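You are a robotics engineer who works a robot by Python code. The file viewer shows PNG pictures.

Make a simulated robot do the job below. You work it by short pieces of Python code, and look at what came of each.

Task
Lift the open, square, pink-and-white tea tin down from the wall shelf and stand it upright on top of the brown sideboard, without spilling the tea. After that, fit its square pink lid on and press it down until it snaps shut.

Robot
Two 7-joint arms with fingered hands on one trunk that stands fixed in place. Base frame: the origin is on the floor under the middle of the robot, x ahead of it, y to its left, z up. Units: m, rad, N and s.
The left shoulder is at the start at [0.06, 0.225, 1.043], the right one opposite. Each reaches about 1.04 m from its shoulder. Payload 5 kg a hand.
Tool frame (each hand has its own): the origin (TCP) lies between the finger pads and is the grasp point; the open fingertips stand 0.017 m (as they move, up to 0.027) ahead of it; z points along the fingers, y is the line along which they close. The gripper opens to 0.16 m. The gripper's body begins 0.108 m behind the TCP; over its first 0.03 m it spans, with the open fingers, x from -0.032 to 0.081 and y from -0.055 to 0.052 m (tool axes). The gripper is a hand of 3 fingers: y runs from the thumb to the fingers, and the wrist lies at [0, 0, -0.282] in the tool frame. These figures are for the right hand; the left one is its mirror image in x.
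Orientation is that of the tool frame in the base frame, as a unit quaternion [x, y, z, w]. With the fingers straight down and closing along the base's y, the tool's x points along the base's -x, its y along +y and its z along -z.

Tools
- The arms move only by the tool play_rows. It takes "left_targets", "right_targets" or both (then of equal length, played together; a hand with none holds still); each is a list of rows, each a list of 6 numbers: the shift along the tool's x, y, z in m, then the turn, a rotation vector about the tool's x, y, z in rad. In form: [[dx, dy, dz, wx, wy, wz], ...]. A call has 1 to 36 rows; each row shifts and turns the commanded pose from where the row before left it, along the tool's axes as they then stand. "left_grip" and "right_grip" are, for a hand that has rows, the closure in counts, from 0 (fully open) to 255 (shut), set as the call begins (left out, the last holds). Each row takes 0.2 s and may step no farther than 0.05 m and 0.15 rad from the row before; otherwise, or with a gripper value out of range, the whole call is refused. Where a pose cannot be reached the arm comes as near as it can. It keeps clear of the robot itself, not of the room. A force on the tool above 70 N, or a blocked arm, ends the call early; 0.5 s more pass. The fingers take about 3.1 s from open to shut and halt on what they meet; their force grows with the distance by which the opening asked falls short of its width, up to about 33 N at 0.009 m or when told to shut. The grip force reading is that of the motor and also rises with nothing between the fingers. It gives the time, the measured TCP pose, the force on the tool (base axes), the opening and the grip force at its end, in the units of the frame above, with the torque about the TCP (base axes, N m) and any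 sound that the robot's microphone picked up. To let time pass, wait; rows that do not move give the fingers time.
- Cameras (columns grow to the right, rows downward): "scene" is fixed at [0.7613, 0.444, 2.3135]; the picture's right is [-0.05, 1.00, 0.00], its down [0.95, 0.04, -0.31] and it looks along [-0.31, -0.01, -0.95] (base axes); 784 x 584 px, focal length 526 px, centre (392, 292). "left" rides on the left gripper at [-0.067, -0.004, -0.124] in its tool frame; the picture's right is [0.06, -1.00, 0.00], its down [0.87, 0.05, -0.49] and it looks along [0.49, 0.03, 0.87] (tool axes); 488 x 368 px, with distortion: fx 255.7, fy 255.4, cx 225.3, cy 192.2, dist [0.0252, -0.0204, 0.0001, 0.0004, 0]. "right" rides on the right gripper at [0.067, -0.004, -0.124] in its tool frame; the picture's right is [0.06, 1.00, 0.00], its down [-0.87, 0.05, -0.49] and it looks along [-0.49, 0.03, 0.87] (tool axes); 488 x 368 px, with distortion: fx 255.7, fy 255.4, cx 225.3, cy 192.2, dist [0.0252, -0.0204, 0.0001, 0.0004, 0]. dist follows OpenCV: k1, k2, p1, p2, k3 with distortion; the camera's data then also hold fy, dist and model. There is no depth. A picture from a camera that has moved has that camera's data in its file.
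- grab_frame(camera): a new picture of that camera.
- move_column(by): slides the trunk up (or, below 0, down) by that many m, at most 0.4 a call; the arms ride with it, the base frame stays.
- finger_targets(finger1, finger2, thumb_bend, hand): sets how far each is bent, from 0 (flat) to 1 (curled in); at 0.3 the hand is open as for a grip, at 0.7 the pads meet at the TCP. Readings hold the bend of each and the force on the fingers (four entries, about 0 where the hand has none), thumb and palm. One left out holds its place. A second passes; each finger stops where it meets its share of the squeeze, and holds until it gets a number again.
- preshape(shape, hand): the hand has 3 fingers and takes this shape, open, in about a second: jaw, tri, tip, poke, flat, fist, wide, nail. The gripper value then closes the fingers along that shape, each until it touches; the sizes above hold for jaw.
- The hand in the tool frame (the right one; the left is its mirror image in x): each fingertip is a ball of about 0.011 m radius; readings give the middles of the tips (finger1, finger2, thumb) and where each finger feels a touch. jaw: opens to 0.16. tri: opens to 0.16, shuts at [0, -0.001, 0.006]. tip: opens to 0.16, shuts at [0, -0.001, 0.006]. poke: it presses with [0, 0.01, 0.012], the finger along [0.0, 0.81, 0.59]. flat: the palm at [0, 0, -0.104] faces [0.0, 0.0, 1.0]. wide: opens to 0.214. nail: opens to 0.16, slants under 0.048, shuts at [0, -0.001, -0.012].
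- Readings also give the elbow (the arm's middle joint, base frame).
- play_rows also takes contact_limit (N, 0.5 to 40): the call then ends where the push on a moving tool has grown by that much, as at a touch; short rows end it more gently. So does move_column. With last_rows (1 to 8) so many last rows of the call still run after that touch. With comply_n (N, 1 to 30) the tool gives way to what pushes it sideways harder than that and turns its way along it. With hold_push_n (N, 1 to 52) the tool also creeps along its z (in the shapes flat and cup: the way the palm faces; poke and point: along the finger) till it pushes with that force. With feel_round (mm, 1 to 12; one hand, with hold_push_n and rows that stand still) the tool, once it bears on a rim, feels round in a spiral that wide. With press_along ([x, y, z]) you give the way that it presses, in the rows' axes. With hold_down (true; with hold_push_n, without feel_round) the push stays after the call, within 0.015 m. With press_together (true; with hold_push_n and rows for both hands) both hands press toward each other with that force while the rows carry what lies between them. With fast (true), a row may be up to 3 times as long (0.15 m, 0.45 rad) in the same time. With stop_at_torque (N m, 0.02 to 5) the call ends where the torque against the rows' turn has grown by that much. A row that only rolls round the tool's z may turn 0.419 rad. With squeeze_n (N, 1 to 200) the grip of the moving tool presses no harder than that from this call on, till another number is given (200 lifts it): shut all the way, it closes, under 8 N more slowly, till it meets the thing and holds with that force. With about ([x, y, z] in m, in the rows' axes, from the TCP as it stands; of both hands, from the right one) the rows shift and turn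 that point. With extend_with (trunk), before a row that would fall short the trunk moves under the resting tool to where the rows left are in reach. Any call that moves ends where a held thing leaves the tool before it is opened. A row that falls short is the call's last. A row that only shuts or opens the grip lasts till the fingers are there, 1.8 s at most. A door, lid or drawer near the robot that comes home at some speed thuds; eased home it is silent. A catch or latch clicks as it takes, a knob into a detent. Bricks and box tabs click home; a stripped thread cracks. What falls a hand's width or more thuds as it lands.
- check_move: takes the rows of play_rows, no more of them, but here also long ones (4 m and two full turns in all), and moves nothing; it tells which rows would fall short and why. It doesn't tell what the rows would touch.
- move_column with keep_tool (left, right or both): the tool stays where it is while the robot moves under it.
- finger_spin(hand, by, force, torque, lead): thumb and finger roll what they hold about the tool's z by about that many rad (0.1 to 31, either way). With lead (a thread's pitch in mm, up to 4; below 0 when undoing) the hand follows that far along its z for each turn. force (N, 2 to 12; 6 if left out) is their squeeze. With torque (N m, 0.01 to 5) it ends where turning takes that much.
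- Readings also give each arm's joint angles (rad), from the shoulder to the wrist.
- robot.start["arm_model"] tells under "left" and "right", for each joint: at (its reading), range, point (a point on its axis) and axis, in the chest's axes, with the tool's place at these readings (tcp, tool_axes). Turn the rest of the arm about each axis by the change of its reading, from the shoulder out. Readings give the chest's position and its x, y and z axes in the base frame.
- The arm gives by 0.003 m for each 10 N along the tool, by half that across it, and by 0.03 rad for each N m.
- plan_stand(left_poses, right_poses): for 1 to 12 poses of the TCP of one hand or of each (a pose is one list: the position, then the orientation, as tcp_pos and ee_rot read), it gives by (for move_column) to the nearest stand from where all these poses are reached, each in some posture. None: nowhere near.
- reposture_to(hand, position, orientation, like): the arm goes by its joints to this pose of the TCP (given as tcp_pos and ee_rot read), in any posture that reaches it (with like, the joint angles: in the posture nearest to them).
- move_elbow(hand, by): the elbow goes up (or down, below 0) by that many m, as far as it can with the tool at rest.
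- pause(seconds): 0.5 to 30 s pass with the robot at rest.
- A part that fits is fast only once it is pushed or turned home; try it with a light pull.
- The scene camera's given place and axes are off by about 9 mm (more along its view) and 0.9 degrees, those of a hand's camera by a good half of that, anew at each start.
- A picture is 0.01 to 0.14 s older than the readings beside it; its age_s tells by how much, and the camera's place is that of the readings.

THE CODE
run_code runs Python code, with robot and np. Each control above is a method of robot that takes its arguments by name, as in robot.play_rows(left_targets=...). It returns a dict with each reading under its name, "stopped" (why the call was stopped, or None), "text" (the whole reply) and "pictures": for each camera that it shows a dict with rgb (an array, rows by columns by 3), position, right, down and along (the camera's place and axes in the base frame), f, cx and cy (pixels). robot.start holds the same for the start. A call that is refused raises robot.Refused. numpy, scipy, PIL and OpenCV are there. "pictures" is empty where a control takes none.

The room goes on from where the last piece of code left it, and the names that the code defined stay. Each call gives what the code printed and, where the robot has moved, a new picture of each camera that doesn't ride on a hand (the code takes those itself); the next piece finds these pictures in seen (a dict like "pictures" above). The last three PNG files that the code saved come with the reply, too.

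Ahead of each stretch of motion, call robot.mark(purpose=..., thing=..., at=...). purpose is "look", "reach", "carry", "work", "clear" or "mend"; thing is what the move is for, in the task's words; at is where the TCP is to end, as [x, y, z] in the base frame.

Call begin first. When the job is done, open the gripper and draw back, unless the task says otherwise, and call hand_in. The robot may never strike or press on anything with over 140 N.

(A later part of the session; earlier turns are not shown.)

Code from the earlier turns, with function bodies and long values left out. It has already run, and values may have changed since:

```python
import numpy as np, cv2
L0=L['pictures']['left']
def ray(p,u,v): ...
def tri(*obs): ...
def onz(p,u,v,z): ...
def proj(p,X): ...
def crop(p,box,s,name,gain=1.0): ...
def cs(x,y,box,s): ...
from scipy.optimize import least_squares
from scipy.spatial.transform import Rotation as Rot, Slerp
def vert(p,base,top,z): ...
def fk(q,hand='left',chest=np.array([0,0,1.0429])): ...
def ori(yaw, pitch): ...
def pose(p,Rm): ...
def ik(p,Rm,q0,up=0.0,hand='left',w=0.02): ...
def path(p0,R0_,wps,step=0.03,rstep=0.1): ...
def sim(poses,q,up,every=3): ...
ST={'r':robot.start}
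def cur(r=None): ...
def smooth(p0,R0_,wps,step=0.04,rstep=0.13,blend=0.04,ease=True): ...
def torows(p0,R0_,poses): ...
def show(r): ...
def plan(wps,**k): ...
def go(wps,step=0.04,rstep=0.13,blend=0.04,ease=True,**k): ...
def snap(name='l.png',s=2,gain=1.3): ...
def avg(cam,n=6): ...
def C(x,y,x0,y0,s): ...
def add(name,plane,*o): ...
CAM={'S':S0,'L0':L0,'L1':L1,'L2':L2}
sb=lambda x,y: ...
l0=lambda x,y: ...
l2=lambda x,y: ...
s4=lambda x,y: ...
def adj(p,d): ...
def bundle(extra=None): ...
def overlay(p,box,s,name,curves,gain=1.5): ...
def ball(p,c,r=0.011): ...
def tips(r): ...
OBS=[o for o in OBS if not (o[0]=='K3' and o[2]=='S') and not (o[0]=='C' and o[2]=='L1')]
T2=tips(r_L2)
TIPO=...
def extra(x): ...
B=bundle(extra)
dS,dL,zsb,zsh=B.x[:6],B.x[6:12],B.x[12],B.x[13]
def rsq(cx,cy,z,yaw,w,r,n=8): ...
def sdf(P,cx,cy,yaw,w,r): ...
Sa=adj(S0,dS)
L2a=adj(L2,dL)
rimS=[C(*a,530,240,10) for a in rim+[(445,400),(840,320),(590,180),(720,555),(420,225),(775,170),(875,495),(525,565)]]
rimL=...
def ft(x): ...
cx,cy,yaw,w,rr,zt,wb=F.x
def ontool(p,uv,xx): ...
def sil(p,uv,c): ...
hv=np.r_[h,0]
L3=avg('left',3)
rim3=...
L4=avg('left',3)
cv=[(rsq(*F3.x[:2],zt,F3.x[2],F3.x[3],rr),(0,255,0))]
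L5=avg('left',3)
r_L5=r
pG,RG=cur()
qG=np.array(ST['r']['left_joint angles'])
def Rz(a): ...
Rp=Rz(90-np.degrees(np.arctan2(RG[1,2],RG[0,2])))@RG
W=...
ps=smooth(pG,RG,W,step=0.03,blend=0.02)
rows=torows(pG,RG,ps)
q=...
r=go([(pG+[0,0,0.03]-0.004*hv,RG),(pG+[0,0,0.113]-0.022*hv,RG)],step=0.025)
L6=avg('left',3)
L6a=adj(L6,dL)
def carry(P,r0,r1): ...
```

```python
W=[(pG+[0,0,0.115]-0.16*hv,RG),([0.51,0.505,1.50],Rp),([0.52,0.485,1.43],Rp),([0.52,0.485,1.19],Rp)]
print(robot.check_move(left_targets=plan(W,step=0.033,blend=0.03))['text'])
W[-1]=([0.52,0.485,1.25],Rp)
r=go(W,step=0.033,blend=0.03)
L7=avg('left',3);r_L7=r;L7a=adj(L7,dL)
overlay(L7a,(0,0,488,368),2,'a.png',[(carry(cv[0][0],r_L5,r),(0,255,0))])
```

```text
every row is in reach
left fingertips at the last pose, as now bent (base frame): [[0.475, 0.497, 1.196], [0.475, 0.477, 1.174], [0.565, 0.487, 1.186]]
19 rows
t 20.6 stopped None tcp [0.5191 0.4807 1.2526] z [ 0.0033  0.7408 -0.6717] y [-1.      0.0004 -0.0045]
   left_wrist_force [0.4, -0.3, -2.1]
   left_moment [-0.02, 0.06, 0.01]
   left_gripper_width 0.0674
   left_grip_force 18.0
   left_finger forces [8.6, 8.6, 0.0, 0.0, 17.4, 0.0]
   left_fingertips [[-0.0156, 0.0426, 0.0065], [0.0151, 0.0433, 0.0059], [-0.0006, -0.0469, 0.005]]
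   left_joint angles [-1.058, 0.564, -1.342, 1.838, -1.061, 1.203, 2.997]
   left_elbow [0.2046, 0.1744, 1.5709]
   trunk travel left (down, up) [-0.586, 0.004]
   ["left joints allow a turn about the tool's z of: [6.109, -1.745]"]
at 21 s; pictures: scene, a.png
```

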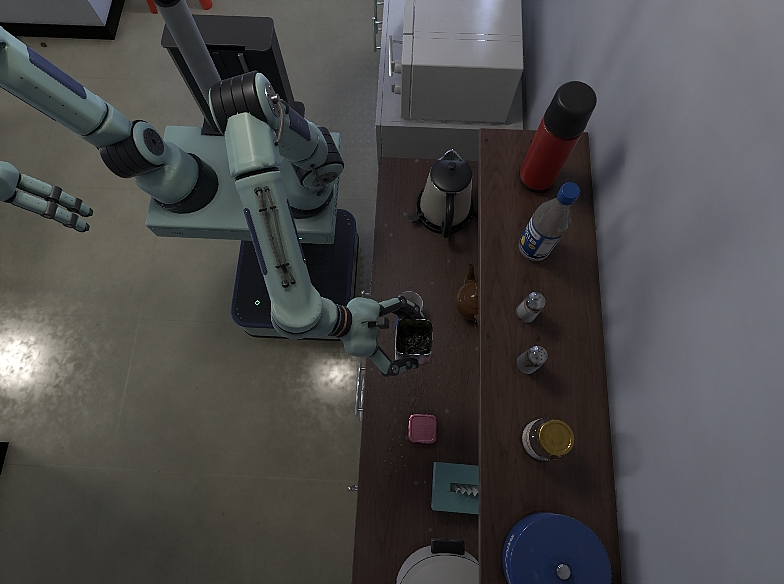

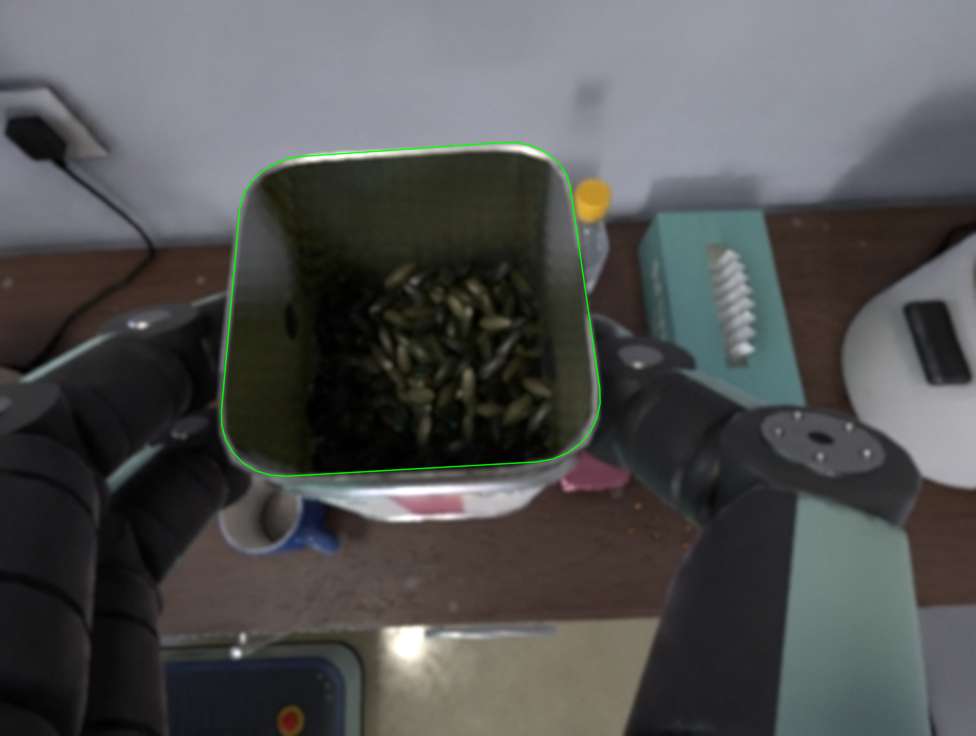

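```python
names=list(dict.fromkeys(o[0] for o in OBS));PT={n:np.r_[B.x[14+2*i:16+2*i],zsb] for i,n in enumerate(names) if not n.startswith('K')}
def circ(c,r=0.006):
    t=np.linspace(0,2*np.pi,20);return np.array(c)+r*np.c_[np.cos(t),np.sin(t),0*t]
overlay(L7a,(100,220,370,340),5,'a.png',[(circ(c),(0,255,0)) for c in PT.values()],1.7)
print(PT)
```

```text
{'A': array([0.4636, 0.4005, 0.7897]), 'B': array([0.5074, 0.3751, 0.7897]), 'C': array([0.6174, 0.5967, 0.7897]), 'D': array([0.4321, 0.6852, 0.7897]), 'E': array([0.5806, 0.694 , 0.7897]), 'E2': array([0.5085, 0.7487, 0.7897]), 'F': array([0.2324, 0.5478, 0.7897]), 'G': array([0.1571, 0.599 , 0.7897]), 'c0': array([0.7168, 0.4699, 0.7897]), 'c1': array([0.7483, 0.4734, 0.7897]), 'c2': array([0.7711, 0.4822, 0.7897]), 'c3': array([0.73  , 0.4374, 0.7897])}
at 21 s; pictures: a.png
```

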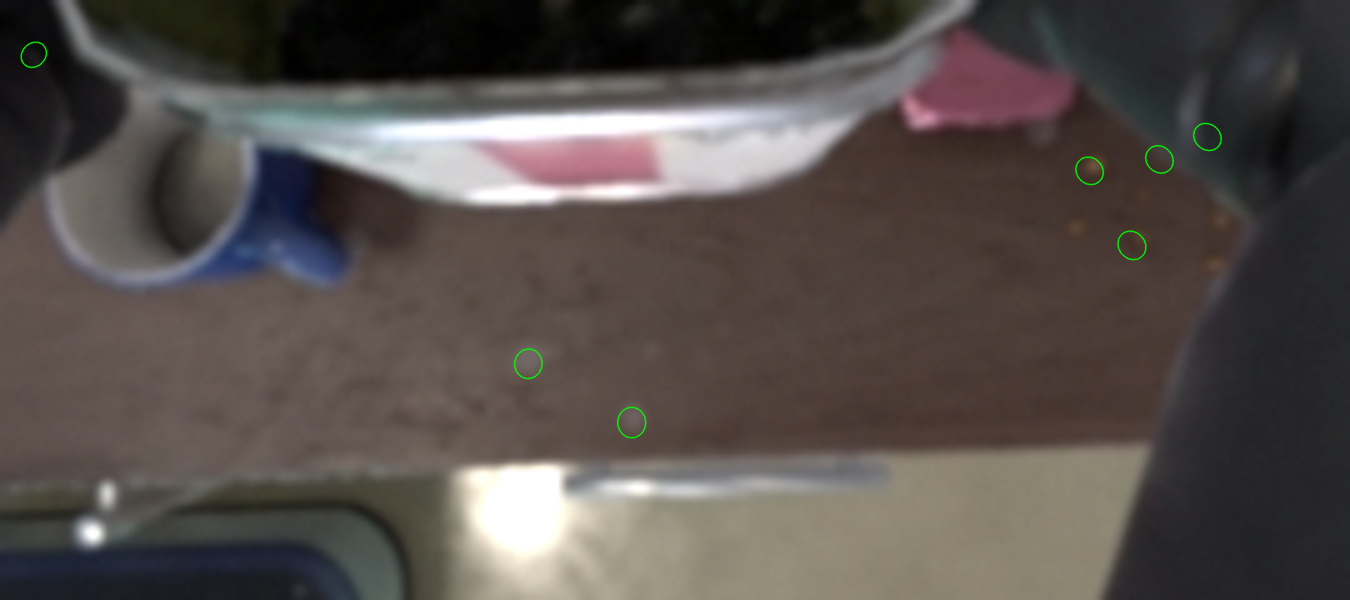

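```python
r=robot.move_column(by=-0.34);show(r)
p,Rm=cur()
if r['stopped'] is None and p[2]>0.89:
    r=go([([0.52,0.483,0.853],Rp)],step=0.005,ease=False,contact_limit=3)
L8=avg('left',3);r_L8=r;L8a=adj(L8,dL)
overlay(L8a,(0,0,488,368),2,'a.png',[(carry(cv[0][0],r_L5,r),(0,255,0))])
```

```text
t 25.3 stopped None tcp [0.5198 0.4803 0.9115] z [ 0.0033  0.7408 -0.6717] y [-1.      0.0004 -0.0045]
   left_wrist_force [0.2, 0.3, -1.7]
   left_moment [0.02, 0.01, 0.01]
   left_gripper_width 0.0674
   left_grip_force 18.4
   left_finger forces [8.6, 8.7, 0.1, 0.1, 17.4, 0.1]
   left_fingertips [[-0.0156, 0.0426, 0.0065], [0.0151, 0.0433, 0.0059], [-0.0006, -0.0469, 0.005]]
   left_joint angles [-1.051, 0.567, -1.337, 1.84, -1.059, 1.196, 3.002]
   left_elbow [0.206, 0.1761, 1.2315]
   trunk travel left (down, up) [-0.246, 0.344]
   []
12 rows
t 27.8 stopped stopped in row 10 (left hand): the force on the tool changed by as much as was asked; the commanded pose now lies on the row's line, as far along as the tool got tcp [0.5196 0.4819 0.8716] z [-0.003  0.745 -0.667] y [-1.     -0.0045 -0.0004]
   left_wrist_force [0.4, 0.3, -0.2]
   left_moment [-0.05, -0.01, 0.02]
   left_gripper_width 0.0673
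   left_grip_force 18.0
   left_finger forces [9.0, 9.4, 0.1, 0.0, 18.9, 0.0]
   left_fingertips [[-0.0147, 0.0431, 0.0073], [0.0151, 0.0432, 0.0063], [-0.0006, -0.0469, 0.005]]
   left_joint angles [-1.033, 0.726, -1.428, 1.899, -0.85, 0.998, 3.002]
   left_elbow [0.2348, 0.1271, 1.2116]
   trunk travel left (down, up) [-0.246, 0.344]
   ["left joints allow a turn about the tool's z of: [6.109, -1.745]", "stopped in row 10 (left hand): the force on the tool changed by as much as was asked; the commanded pose now lies on the row's line, as far along as the tool got"]
at 28 s; pictures: scene, a.png
```

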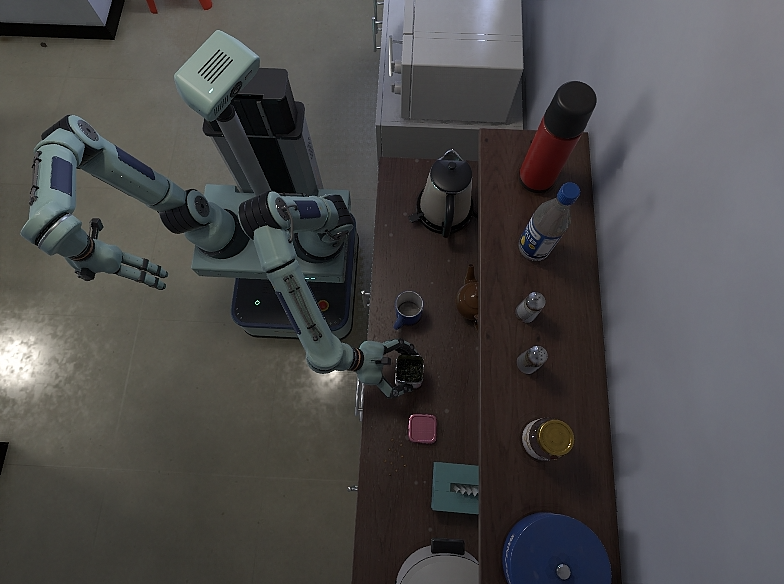

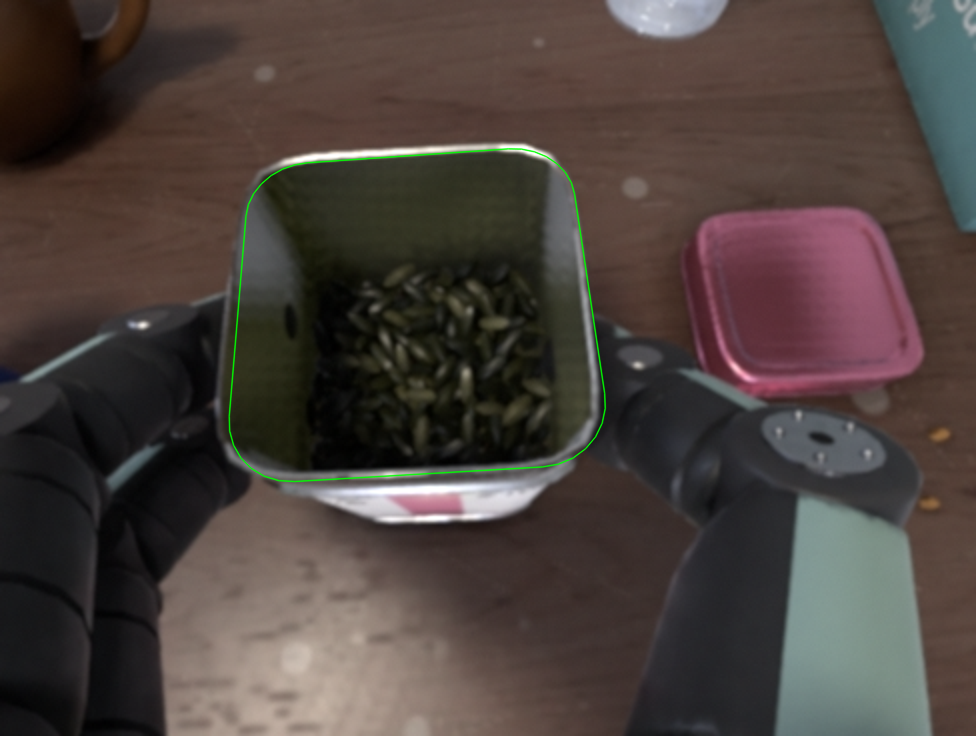

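```python
robot.mark(purpose='clear',thing='tea tin',at=[0.52,0.475,0.95])
r=robot.play_rows(left_targets=[[0]*6]*3,left_grip=84);show(r)
L9=avg('left',4);r_L9=r;L9a=adj(L9,dL)
crop(L9,(90,50,330,290),6,'a.png',1.6)
crop(L9,(300,60,488,270),6,'b.png',1.6)
crop(L9,(0,0,488,368),3,'c.png',1.5)
```

```text
t 30.3 stopped None tcp [0.5191 0.482  0.8708] z [-0.0006  0.7459 -0.666 ] y [-1.     -0.0013 -0.0006]
   left_wrist_force [-0.1, 0.0, 0.5]
   left_moment [0.04, -0.01, 0.01]
   left_gripper_width 0.106
   left_grip_force 0.1
   left_finger forces [0.1, 0.1, 0.1, 0.1, 0.1, 0.0]
   left_fingertips [[-0.0143, 0.0645, 0.0062], [0.015, 0.0642, 0.0057], [-0.0009, -0.0664, 0.0047]]
   left_joint angles [-1.033, 0.726, -1.428, 1.901, -0.85, 0.995, 3.004]
   left_elbow [0.2319, 0.1266, 1.209]
   trunk travel left (down, up) [-0.246, 0.344]
   ["left joints allow a turn about the tool's z of: [6.109, -1.745]"]
at 30 s; pictures: scene, a.png, b.png, c.png
```

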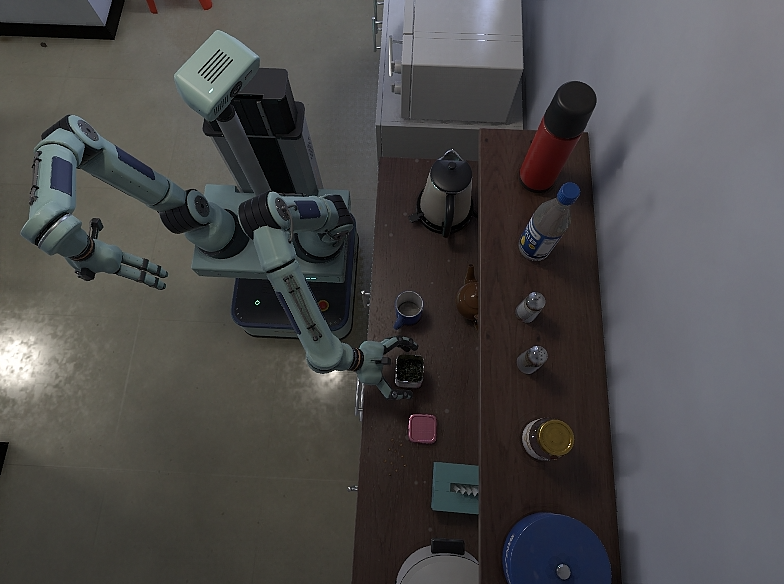

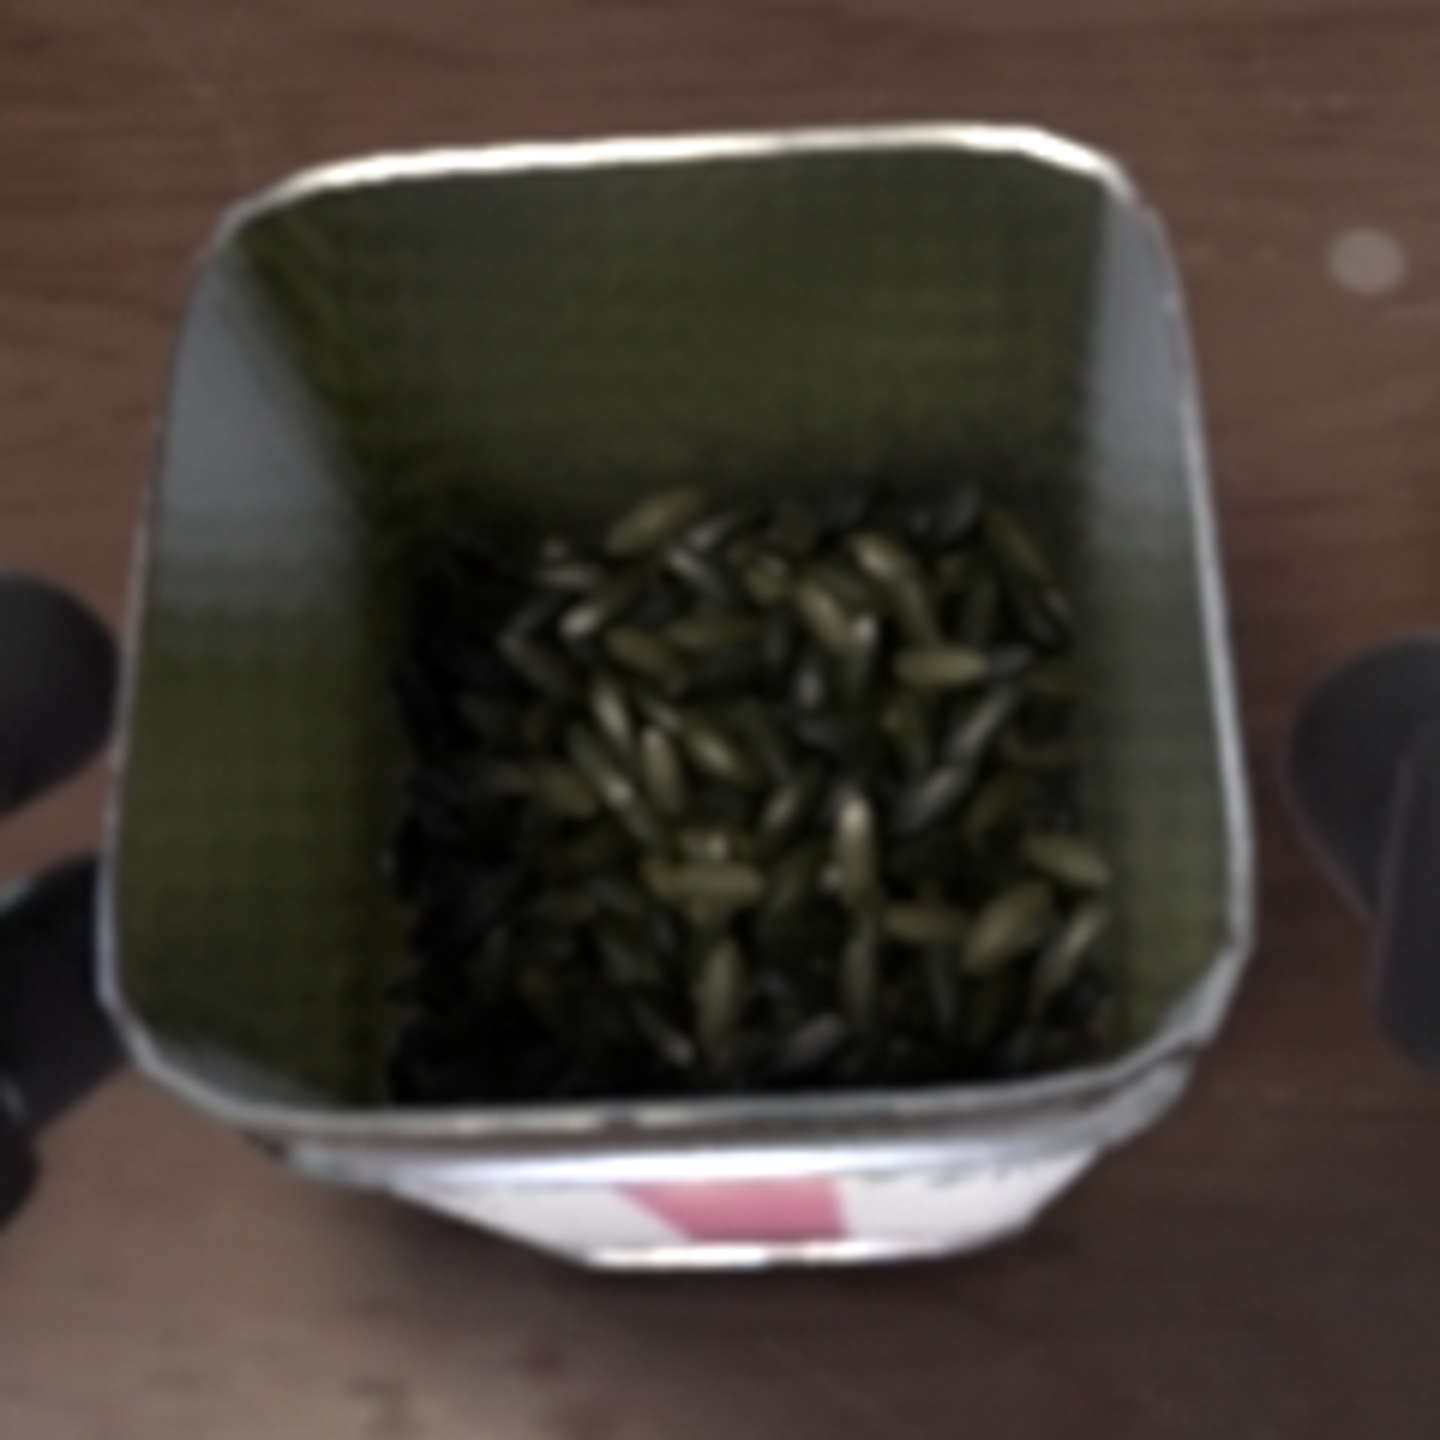

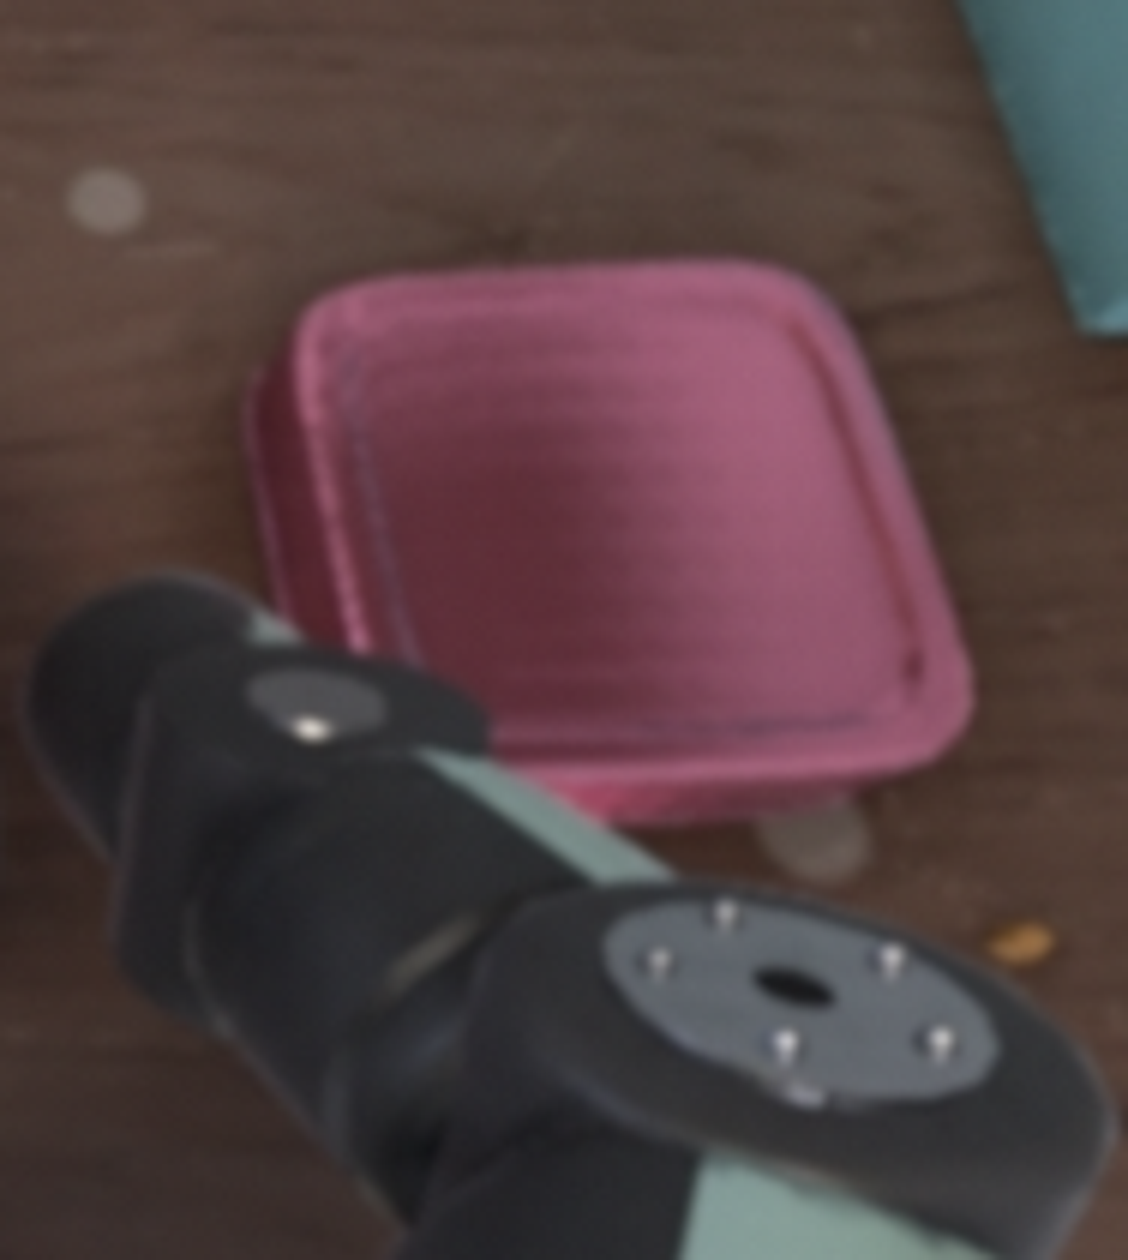

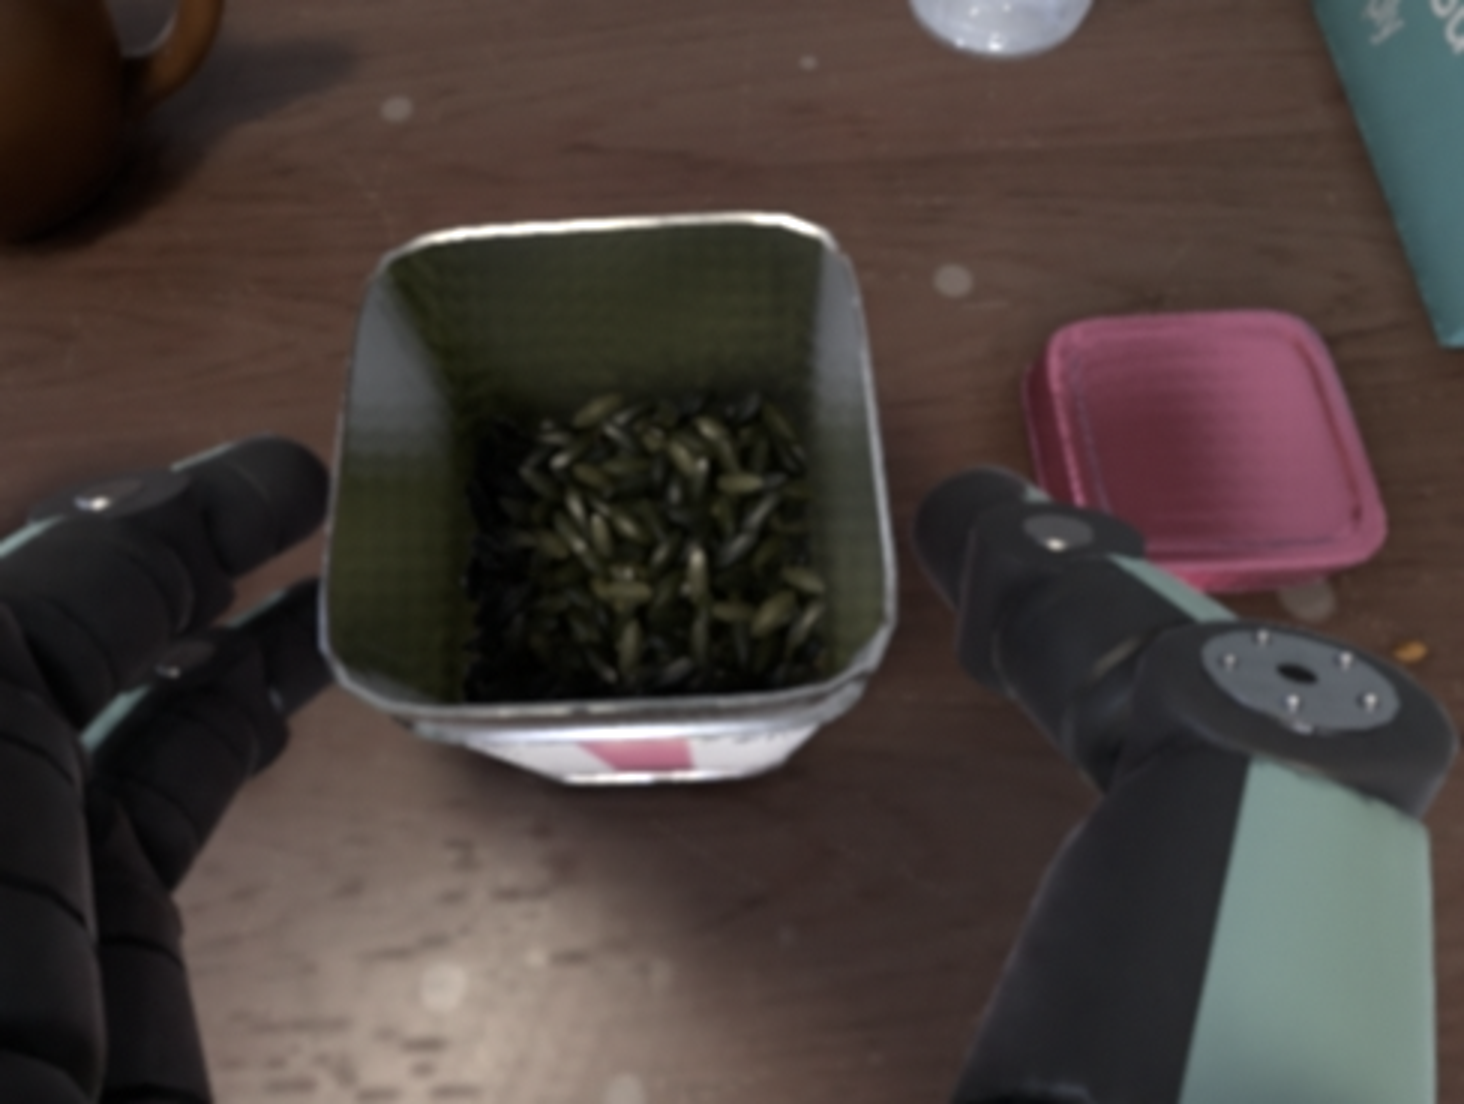

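```python
CAM.update(L9=L9,L3=L3,L4=L4,L5=L5,L7=L7)
c3=lambda x,y:C(x,y,0,0,3)
for n,a in dict(D=(396,108),E=(808,62),C=(953,280),A=(442,985),B=(625,1090),c0=(1409,651)).items(): add(n,'sb',('L9',c3(*a)))
add('K1','sh',('L3',c3(799,992)));add('K2','sh',('L3',c3(835,701)))
add('A','sb',('L7',C(529,362,100,220,5)));add('B','sb',('L7',C(631,421,100,220,5)));add('c0','sb',('L7',C(1094,166,100,220,5)))
a6=lambda x,y:C(x,y,90,50,6); b6=lambda x,y:C(x,y,300,60,6)
# outer edge points: (object, level, camera, pixel)
EDGE=[]
def edge(ob,lev,cam,pts): EDGE.extend((ob,lev,cam,np.array(u)) for u in pts)
edge('t0','top','S',rimS);edge('t0','top','L2',rimL);edge('t0','top','L3',rim3)
edge('t0','top','L4',[c3(*a) for a in [(326,320),(308,450),(288,610),(400,716),(600,706),(760,697),(866,580),(850,430),(832,290),(730,211),(590,219),(450,227)]])
edge('t0','top','L5',[c3(*a) for a in [(357,320),(341,450),(325,610),(440,717),(620,707),(790,698),(903,590),(884,430),(862,290),(760,213),(620,220),(480,228)]])
edge('t1','top','L9',[a6(*a) for a in [(172,350),(138,560),(112,780),(97,930),(400,1137),(700,1120),(1000,1097),(1251,830),(1222,590),(1188,350),(940,122),(700,134),(420,149),(232,208),(1122,170),(1212,1035),(150,1078)]])
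edge('lid','top','L9',[b6(*a) for a in [(420,274),(560,265),(700,257),(850,340),(905,470),(960,620),(880,778),(720,788),(570,797),(300,420),(325,540),(348,650),(312,305),(805,278),(955,740)]])
edge('lid','bot','L9',[b6(*a) for a in [(243,440),(257,520),(274,600),(650,827),(760,820)]])
edge('lid','top','S',[sb(*a) for a in [(581,490),(579,570),(470,442),(530,445),(409,500),(408,560)]])
edge('lid','bot','S',[sb(*a) for a in [(470,619),(530,622)]])
TIPR=[0.011]*10+[0.0122]*5
def bundle2(x_prev=None):
    names=list(dict.fromkeys(o[0] for o in OBS));pl={o[0]:o[1] for o in OBS};hc=[k for k in CAM if k!='S']
    V=dict(dS=dS,dL=dL,z=[0.796,1.327],t0=[cx,cy,yaw],t1=[0.52,0.487,0],tin=[0.074,0.013,0.112],lid=[0.67,0.527,0],lidd=[0.078,0.015,0.018])
    for k in hc: V['n'+k]=np.zeros(6)
    for n in names:
        o=[o for o in OBS if o[0]==n][0];V['p'+n]=onz(adj(CAM[o[2]],dS if o[2]=='S' else dL),*o[3],0.796 if pl[n]=='sb' else 1.327)[:2]
    if x_prev: V.update({k:v for k,v in x_prev.items() if k in V})
    idx={};i=0
    for k,v in V.items(): idx[k]=slice(i,i+len(v));i+=len(v)
    def un(x): return {k:x[s] for k,s in idx.items()}
    def f(x):
        v=un(x);cams={k:adj(c,v['dS'] if k=='S' else v['dL']+v['n'+k]) for k,c in CAM.items()}
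        res=list(v['dS']/[.006,.006,.009,.01,.01,.01])+list(v['dL']/[.004,.004,.004,.007,.007,.007])
        for k in hc: res+=list(v['n'+k]/[.001,.001,.001,.003,.003,.003])
        res.append((v['z'][1]-v['z'][0]-0.531)/0.0015)
        for n,p_,c,uv in OBS: res+=list((proj(cams[c],np.r_[v['p'+n],v['z'][0 if p_=='sb' else 1]])[0]-uv)/0.4)
        for (c,t,uv),rad in zip(TIPO,TIPR):
            o,d=ray(cams[c],*uv);res.append((np.linalg.norm(np.cross(t-o,d))-rad)/0.0012)
        for t,a in zip(T2,[(585,226),(493,285),(692,900)]): res+=list((proj(cams['S'],t)[0]-C(*a,380,210,8))/1.0)
        for ob,lev,c,uv in EDGE:
            dims=v['lidd'] if ob=='lid' else v['tin'];z=v['z'][1 if ob=='t0' else 0]+(dims[2] if lev=='top' else 0)
            X=onz(cams[c],*uv,z);D=np.linalg.norm(X-cams[c]['position'])
            res.append(sdf(X,*v[ob],dims[0],dims[1])/(0.7*D/cams[c]['f']))
        return np.array(res)
    r=least_squares(f,np.concatenate([np.array(v,float) for v in V.values()]),x_scale=0.01,loss='soft_l1',max_nfev=15)
    v=un(r.x);sd=un(np.sqrt(np.diag(np.linalg.inv(r.jac.T@r.jac))))
    for k in v:
        if not k.startswith('p'): print(k,v[k],'' if k.startswith('n') else sd[k])
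    print('rms',np.sqrt(np.mean(r.fun**2)),np.abs(r.fun).max())
    return v
V=bundle2()
def cam(k): return adj(CAM[k],V['dS'] if k=='S' else V['dL']+V['n'+k])
def models():
    z=V['z'][0]
    return [(rsq(*V['t1'][:2],z+V['tin'][2],V['t1'][2],*V['tin'][:2]),(0,255,0)),(rsq(*V['t1'][:2],z,V['t1'][2],*V['tin'][:2]),(255,255,0)),(rsq(*V['lid'][:2],z+V['lidd'][2],V['lid'][2],*V['lidd'][:2]),(0,255,0)),(rsq(*V['lid'][:2],z,V['lid'][2],*V['lidd'][:2]),(255,255,0))]
overlay(cam('L9'),(0,0,488,368),3,'a.png',models())
S9=avg('scene',2)
overlay(adj(S9,V['dS']),(370,335,460,455),10,'b.png',models(),2)
```

```text
dS [ 0.0075 -0.0022 -0.0112  0.0009 -0.0004 -0.0049] [0.0023 0.002  0.0026 0.0018 0.002  0.0029]
dL [ 0.0082 -0.0018  0.0019 -0.0074  0.0053 -0.0071] [0.0008 0.0008 0.0013 0.0019 0.0019 0.003 ]
z [0.7963 1.3268] [0.0018 0.0015]
t0 [0.4302 0.7963 0.2334] [0.0009 0.0011 0.0052]
t1 [0.5195 0.487  0.0041] [0.001  0.0012 0.0089]
tin [0.0732 0.014  0.1138] [0.0005 0.0006 0.0008]
lid [0.6695 0.5325 0.0096] [0.0013 0.0015 0.013 ]
lidd [0.0783 0.0168 0.0163] [0.0006 0.0015 0.0009]
nL0 [-0.0002 -0.     -0.0002  0.0004 -0.0021 -0.0002] 
nL1 [ 0.0001  0.0002 -0.0001 -0.0017  0.0007 -0.0009] 
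nL2 [-0.0002 -0.      0.0001 -0.0008 -0.0004  0.0003] 
nL9 [ 0.0001 -0.0003  0.0002 -0.0007  0.0013 -0.0004] 
nL3 [ 0.     -0.0001 -0.0004  0.0003  0.0006 -0.0005] 
nL4 [ 0.0006 -0.0003  0.0003  0.0009  0.0005 -0.0003] 
nL5 [ 0.      0.0004  0.      0.0002  0.0003 -0.0001] 
nL7 [-0.0001  0.      0.0001  0.0002 -0.0003  0.0011] 
rms 0.5153370057703324 2.281956717764996
at 30 s; pictures: a.png, b.png
```

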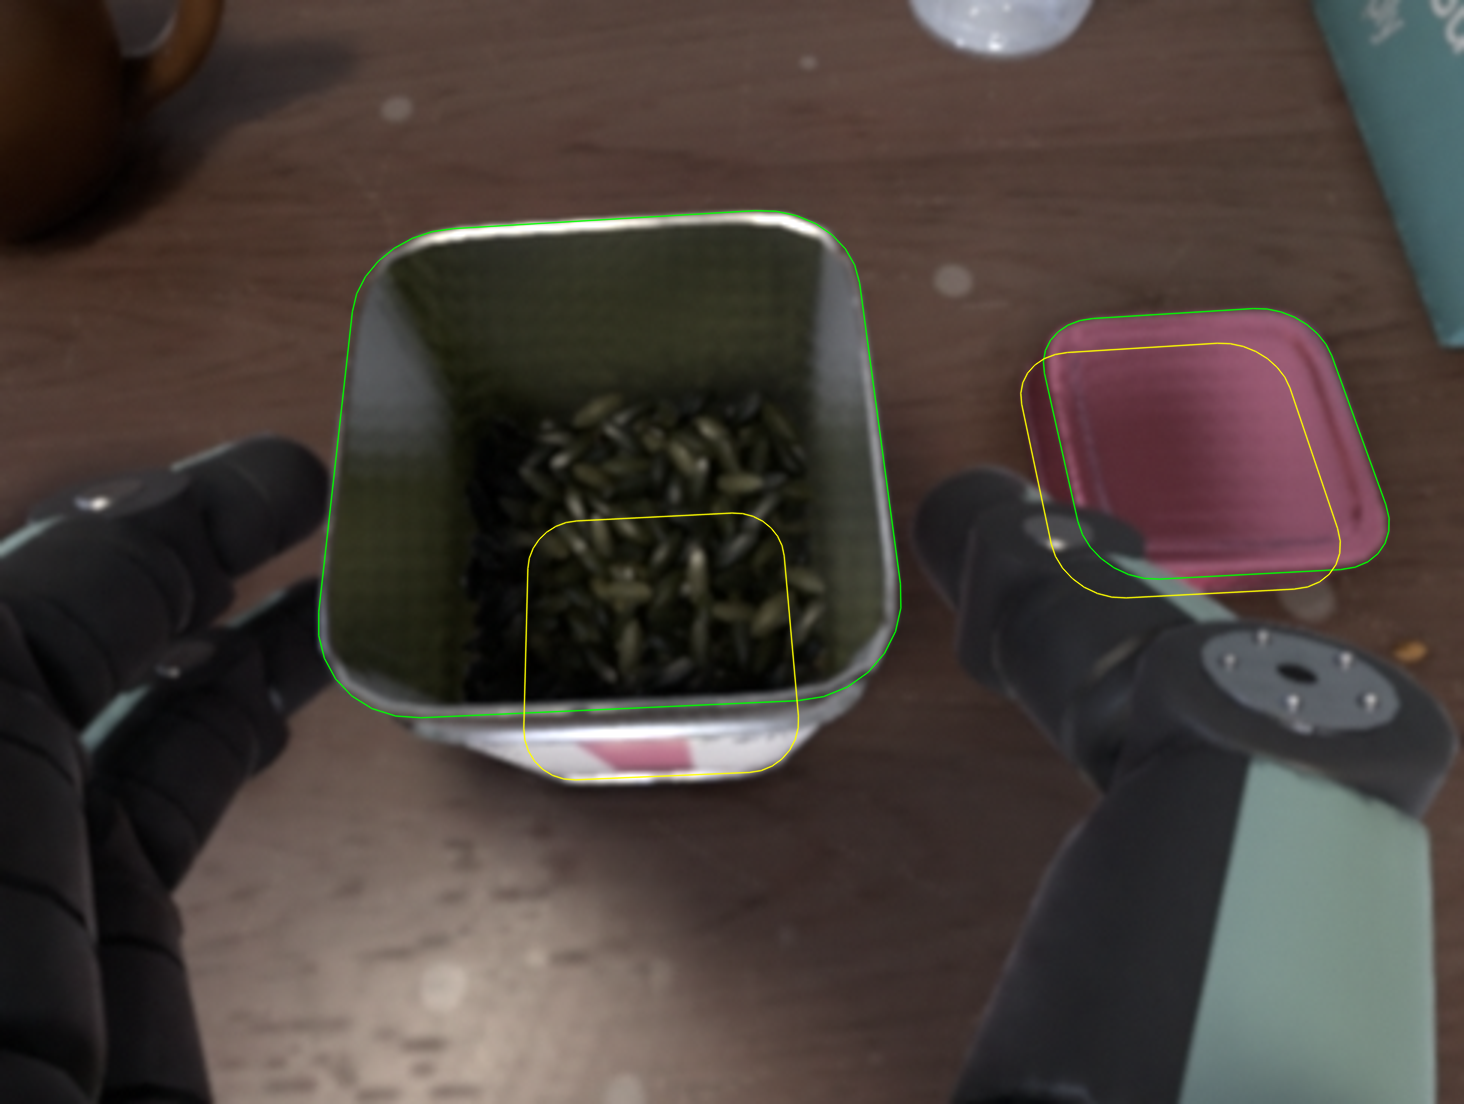

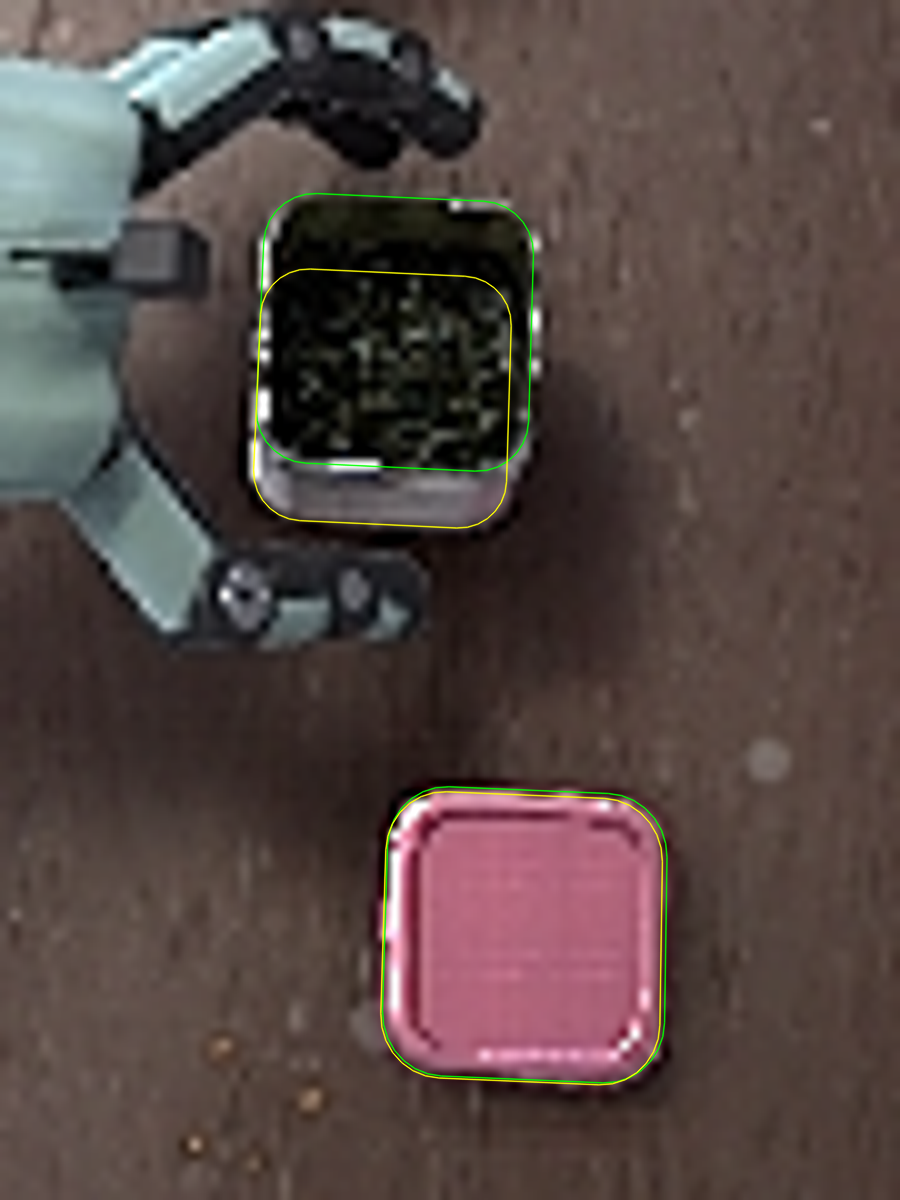

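```python
zs=V['z'][0];lx,ly,lyaw=V['lid'];Rl=ori(90+np.degrees(lyaw),90)
W=[([0.52,0.476,0.955],ori(90,52)),([0.652,0.52,0.952],ori(90,74)),([lx,ly,0.895],ori(90,86)),([lx,ly,0.85],Rl)]
p,Rm=cur();ps=smooth(p,Rm,W,step=0.035,blend=0.02)
q=sim(ps,np.array(ST['r']['left_joint angles']),-0.185,every=2)
for pp,RR in ps: print(np.array([pp+RR@np.array(t) for t in ST['r']['left_fingertips']]).round(3).tolist())
print(robot.check_move(left_targets=torows(p,Rm,ps))['text'])
```

```text
0 [0.519 0.481 0.882] [-1.04  0.7  -1.43  1.88 -0.85  1.03  2.96] 0.0 0.0 elb [0.23 0.13 1.21] d 0.51
2 [0.52  0.477 0.936] [-1.09  0.58 -1.47  1.73 -0.84  1.25  2.73] 0.0 0.0 elb [0.2  0.17 1.23] d 0.55
4 [0.565 0.491 0.954] [-0.82  0.56 -1.31  1.44 -0.71  1.43  2.45] 0.0 0.0 elb [0.24 0.21 1.22] d 0.62
6 [0.627 0.512 0.953] [-0.43  0.66 -1.11  1.02 -0.55  1.72  2.14] 0.0 0.0 elb [0.31 0.26 1.17] d 0.698
8 [0.663 0.528 0.915] [-0.09  0.79 -0.97  0.67 -0.44  2.    1.92] 0.0 0.0 elb [0.36 0.32 1.11] d 0.739
10 [0.669 0.532 0.861] [ 0.01  0.82 -0.9   0.68 -0.33  1.98  1.91] 0.0 0.0 elb [0.37 0.34 1.09] d 0.738
11 [0.669 0.532 0.85 ] [ 0.02  0.82 -0.89  0.71 -0.3   1.95  1.92] 0.0 0.0 elb [0.37 0.35 1.09] d 0.735
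[[0.455, 0.495, 0.888], [0.455, 0.475, 0.867], [0.586, 0.485, 0.879]]
[[0.455, 0.494, 0.909], [0.455, 0.473, 0.889], [0.586, 0.484, 0.901]]
[[0.455, 0.492, 0.941], [0.456, 0.47, 0.922], [0.586, 0.481, 0.933]]
[[0.47, 0.496, 0.957], [0.47, 0.472, 0.941], [0.601, 0.484, 0.951]]
[[0.5, 0.506, 0.956], [0.501, 0.481, 0.941], [0.631, 0.494, 0.95]]
[[0.532, 0.517, 0.954], [0.532, 0.49, 0.942], [0.663, 0.504, 0.949]]
[[0.563, 0.527, 0.952], [0.563, 0.5, 0.942], [0.694, 0.514, 0.948]]
[[0.588, 0.537, 0.941], [0.588, 0.508, 0.934], [0.719, 0.523, 0.939]]
[[0.599, 0.543, 0.91], [0.599, 0.514, 0.907], [0.73, 0.53, 0.91]]
[[0.605, 0.547, 0.877], [0.605, 0.517, 0.876], [0.736, 0.534, 0.878]]
[[0.605, 0.546, 0.855], [0.605, 0.517, 0.855], [0.736, 0.534, 0.856]]
[[0.605, 0.546, 0.844], [0.605, 0.517, 0.844], [0.736, 0.534, 0.845]]
every row is in reach
left fingertips at the last pose, as now bent (base frame): [[0.605, 0.548, 0.845], [0.606, 0.518, 0.845], [0.735, 0.534, 0.846]]
at 30 s; pictures: scene
```

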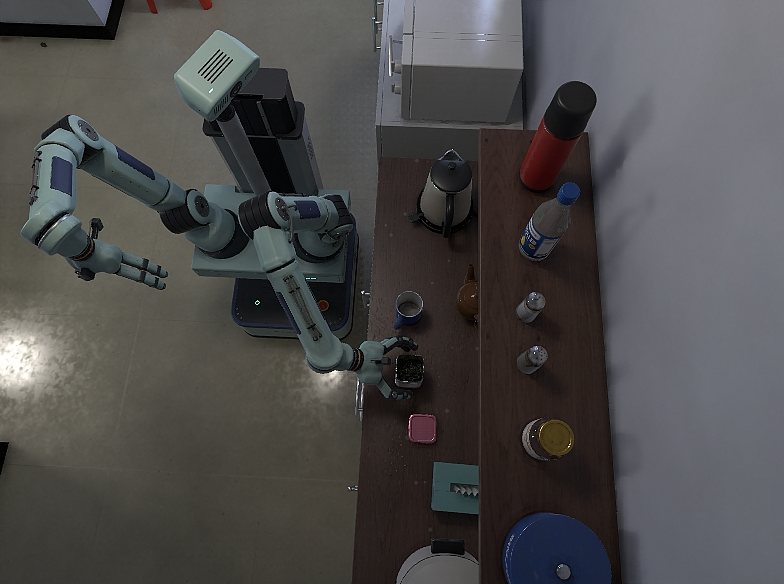

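```python
bc=onz(cam('L9'),*c3(1440,345),zs);print('box corner',bc)
assert bc[0]>0.75 and bc[1]>0.55
robot.mark(purpose='reach',thing='pink lid',at=[float(lx),float(ly),0.814])
r=go(W,step=0.035,blend=0.02)
L10=avg('left',4);r_L10=r;L10a=adj(L10,V['dL'])
overlay(L10a,(0,0,488,368),3,'a.png',models()+[(circ(np.r_[V['p'+n],zs]),(0,255,255)) for n in ['A','B','C','c0','c1','c2','c3']])
```

```text
box corner [0.7568 0.5674 0.7963]
12 rows
t 33.3 stopped None tcp [0.6687 0.5335 0.8517] z [ 0.0042 -0.0014 -1.    ] y [-0.9999 -0.0099 -0.0042]
   left_wrist_force [0.3, 0.5, 0.6]
   left_moment [-0.01, -0.01, 0.0]
   left_gripper_width 0.1061
   left_grip_force 0.0
   left_finger forces [0.0, 0.0, 0.1, 0.0, 0.0, 0.1]
   left_fingertips [[-0.0143, 0.0645, 0.0062], [0.015, 0.0642, 0.0057], [-0.0009, -0.0664, 0.0047]]
   left_joint angles [-0.012, 0.848, -1.004, 0.707, -0.223, 1.967, 1.876]
   left_elbow [0.3734, 0.3416, 1.081]
   trunk travel left (down, up) [-0.246, 0.344]
   ["left joints allow a turn about the tool's z of: [5.061, -1.92]"]
at 33 s; pictures: scene, a.png
```

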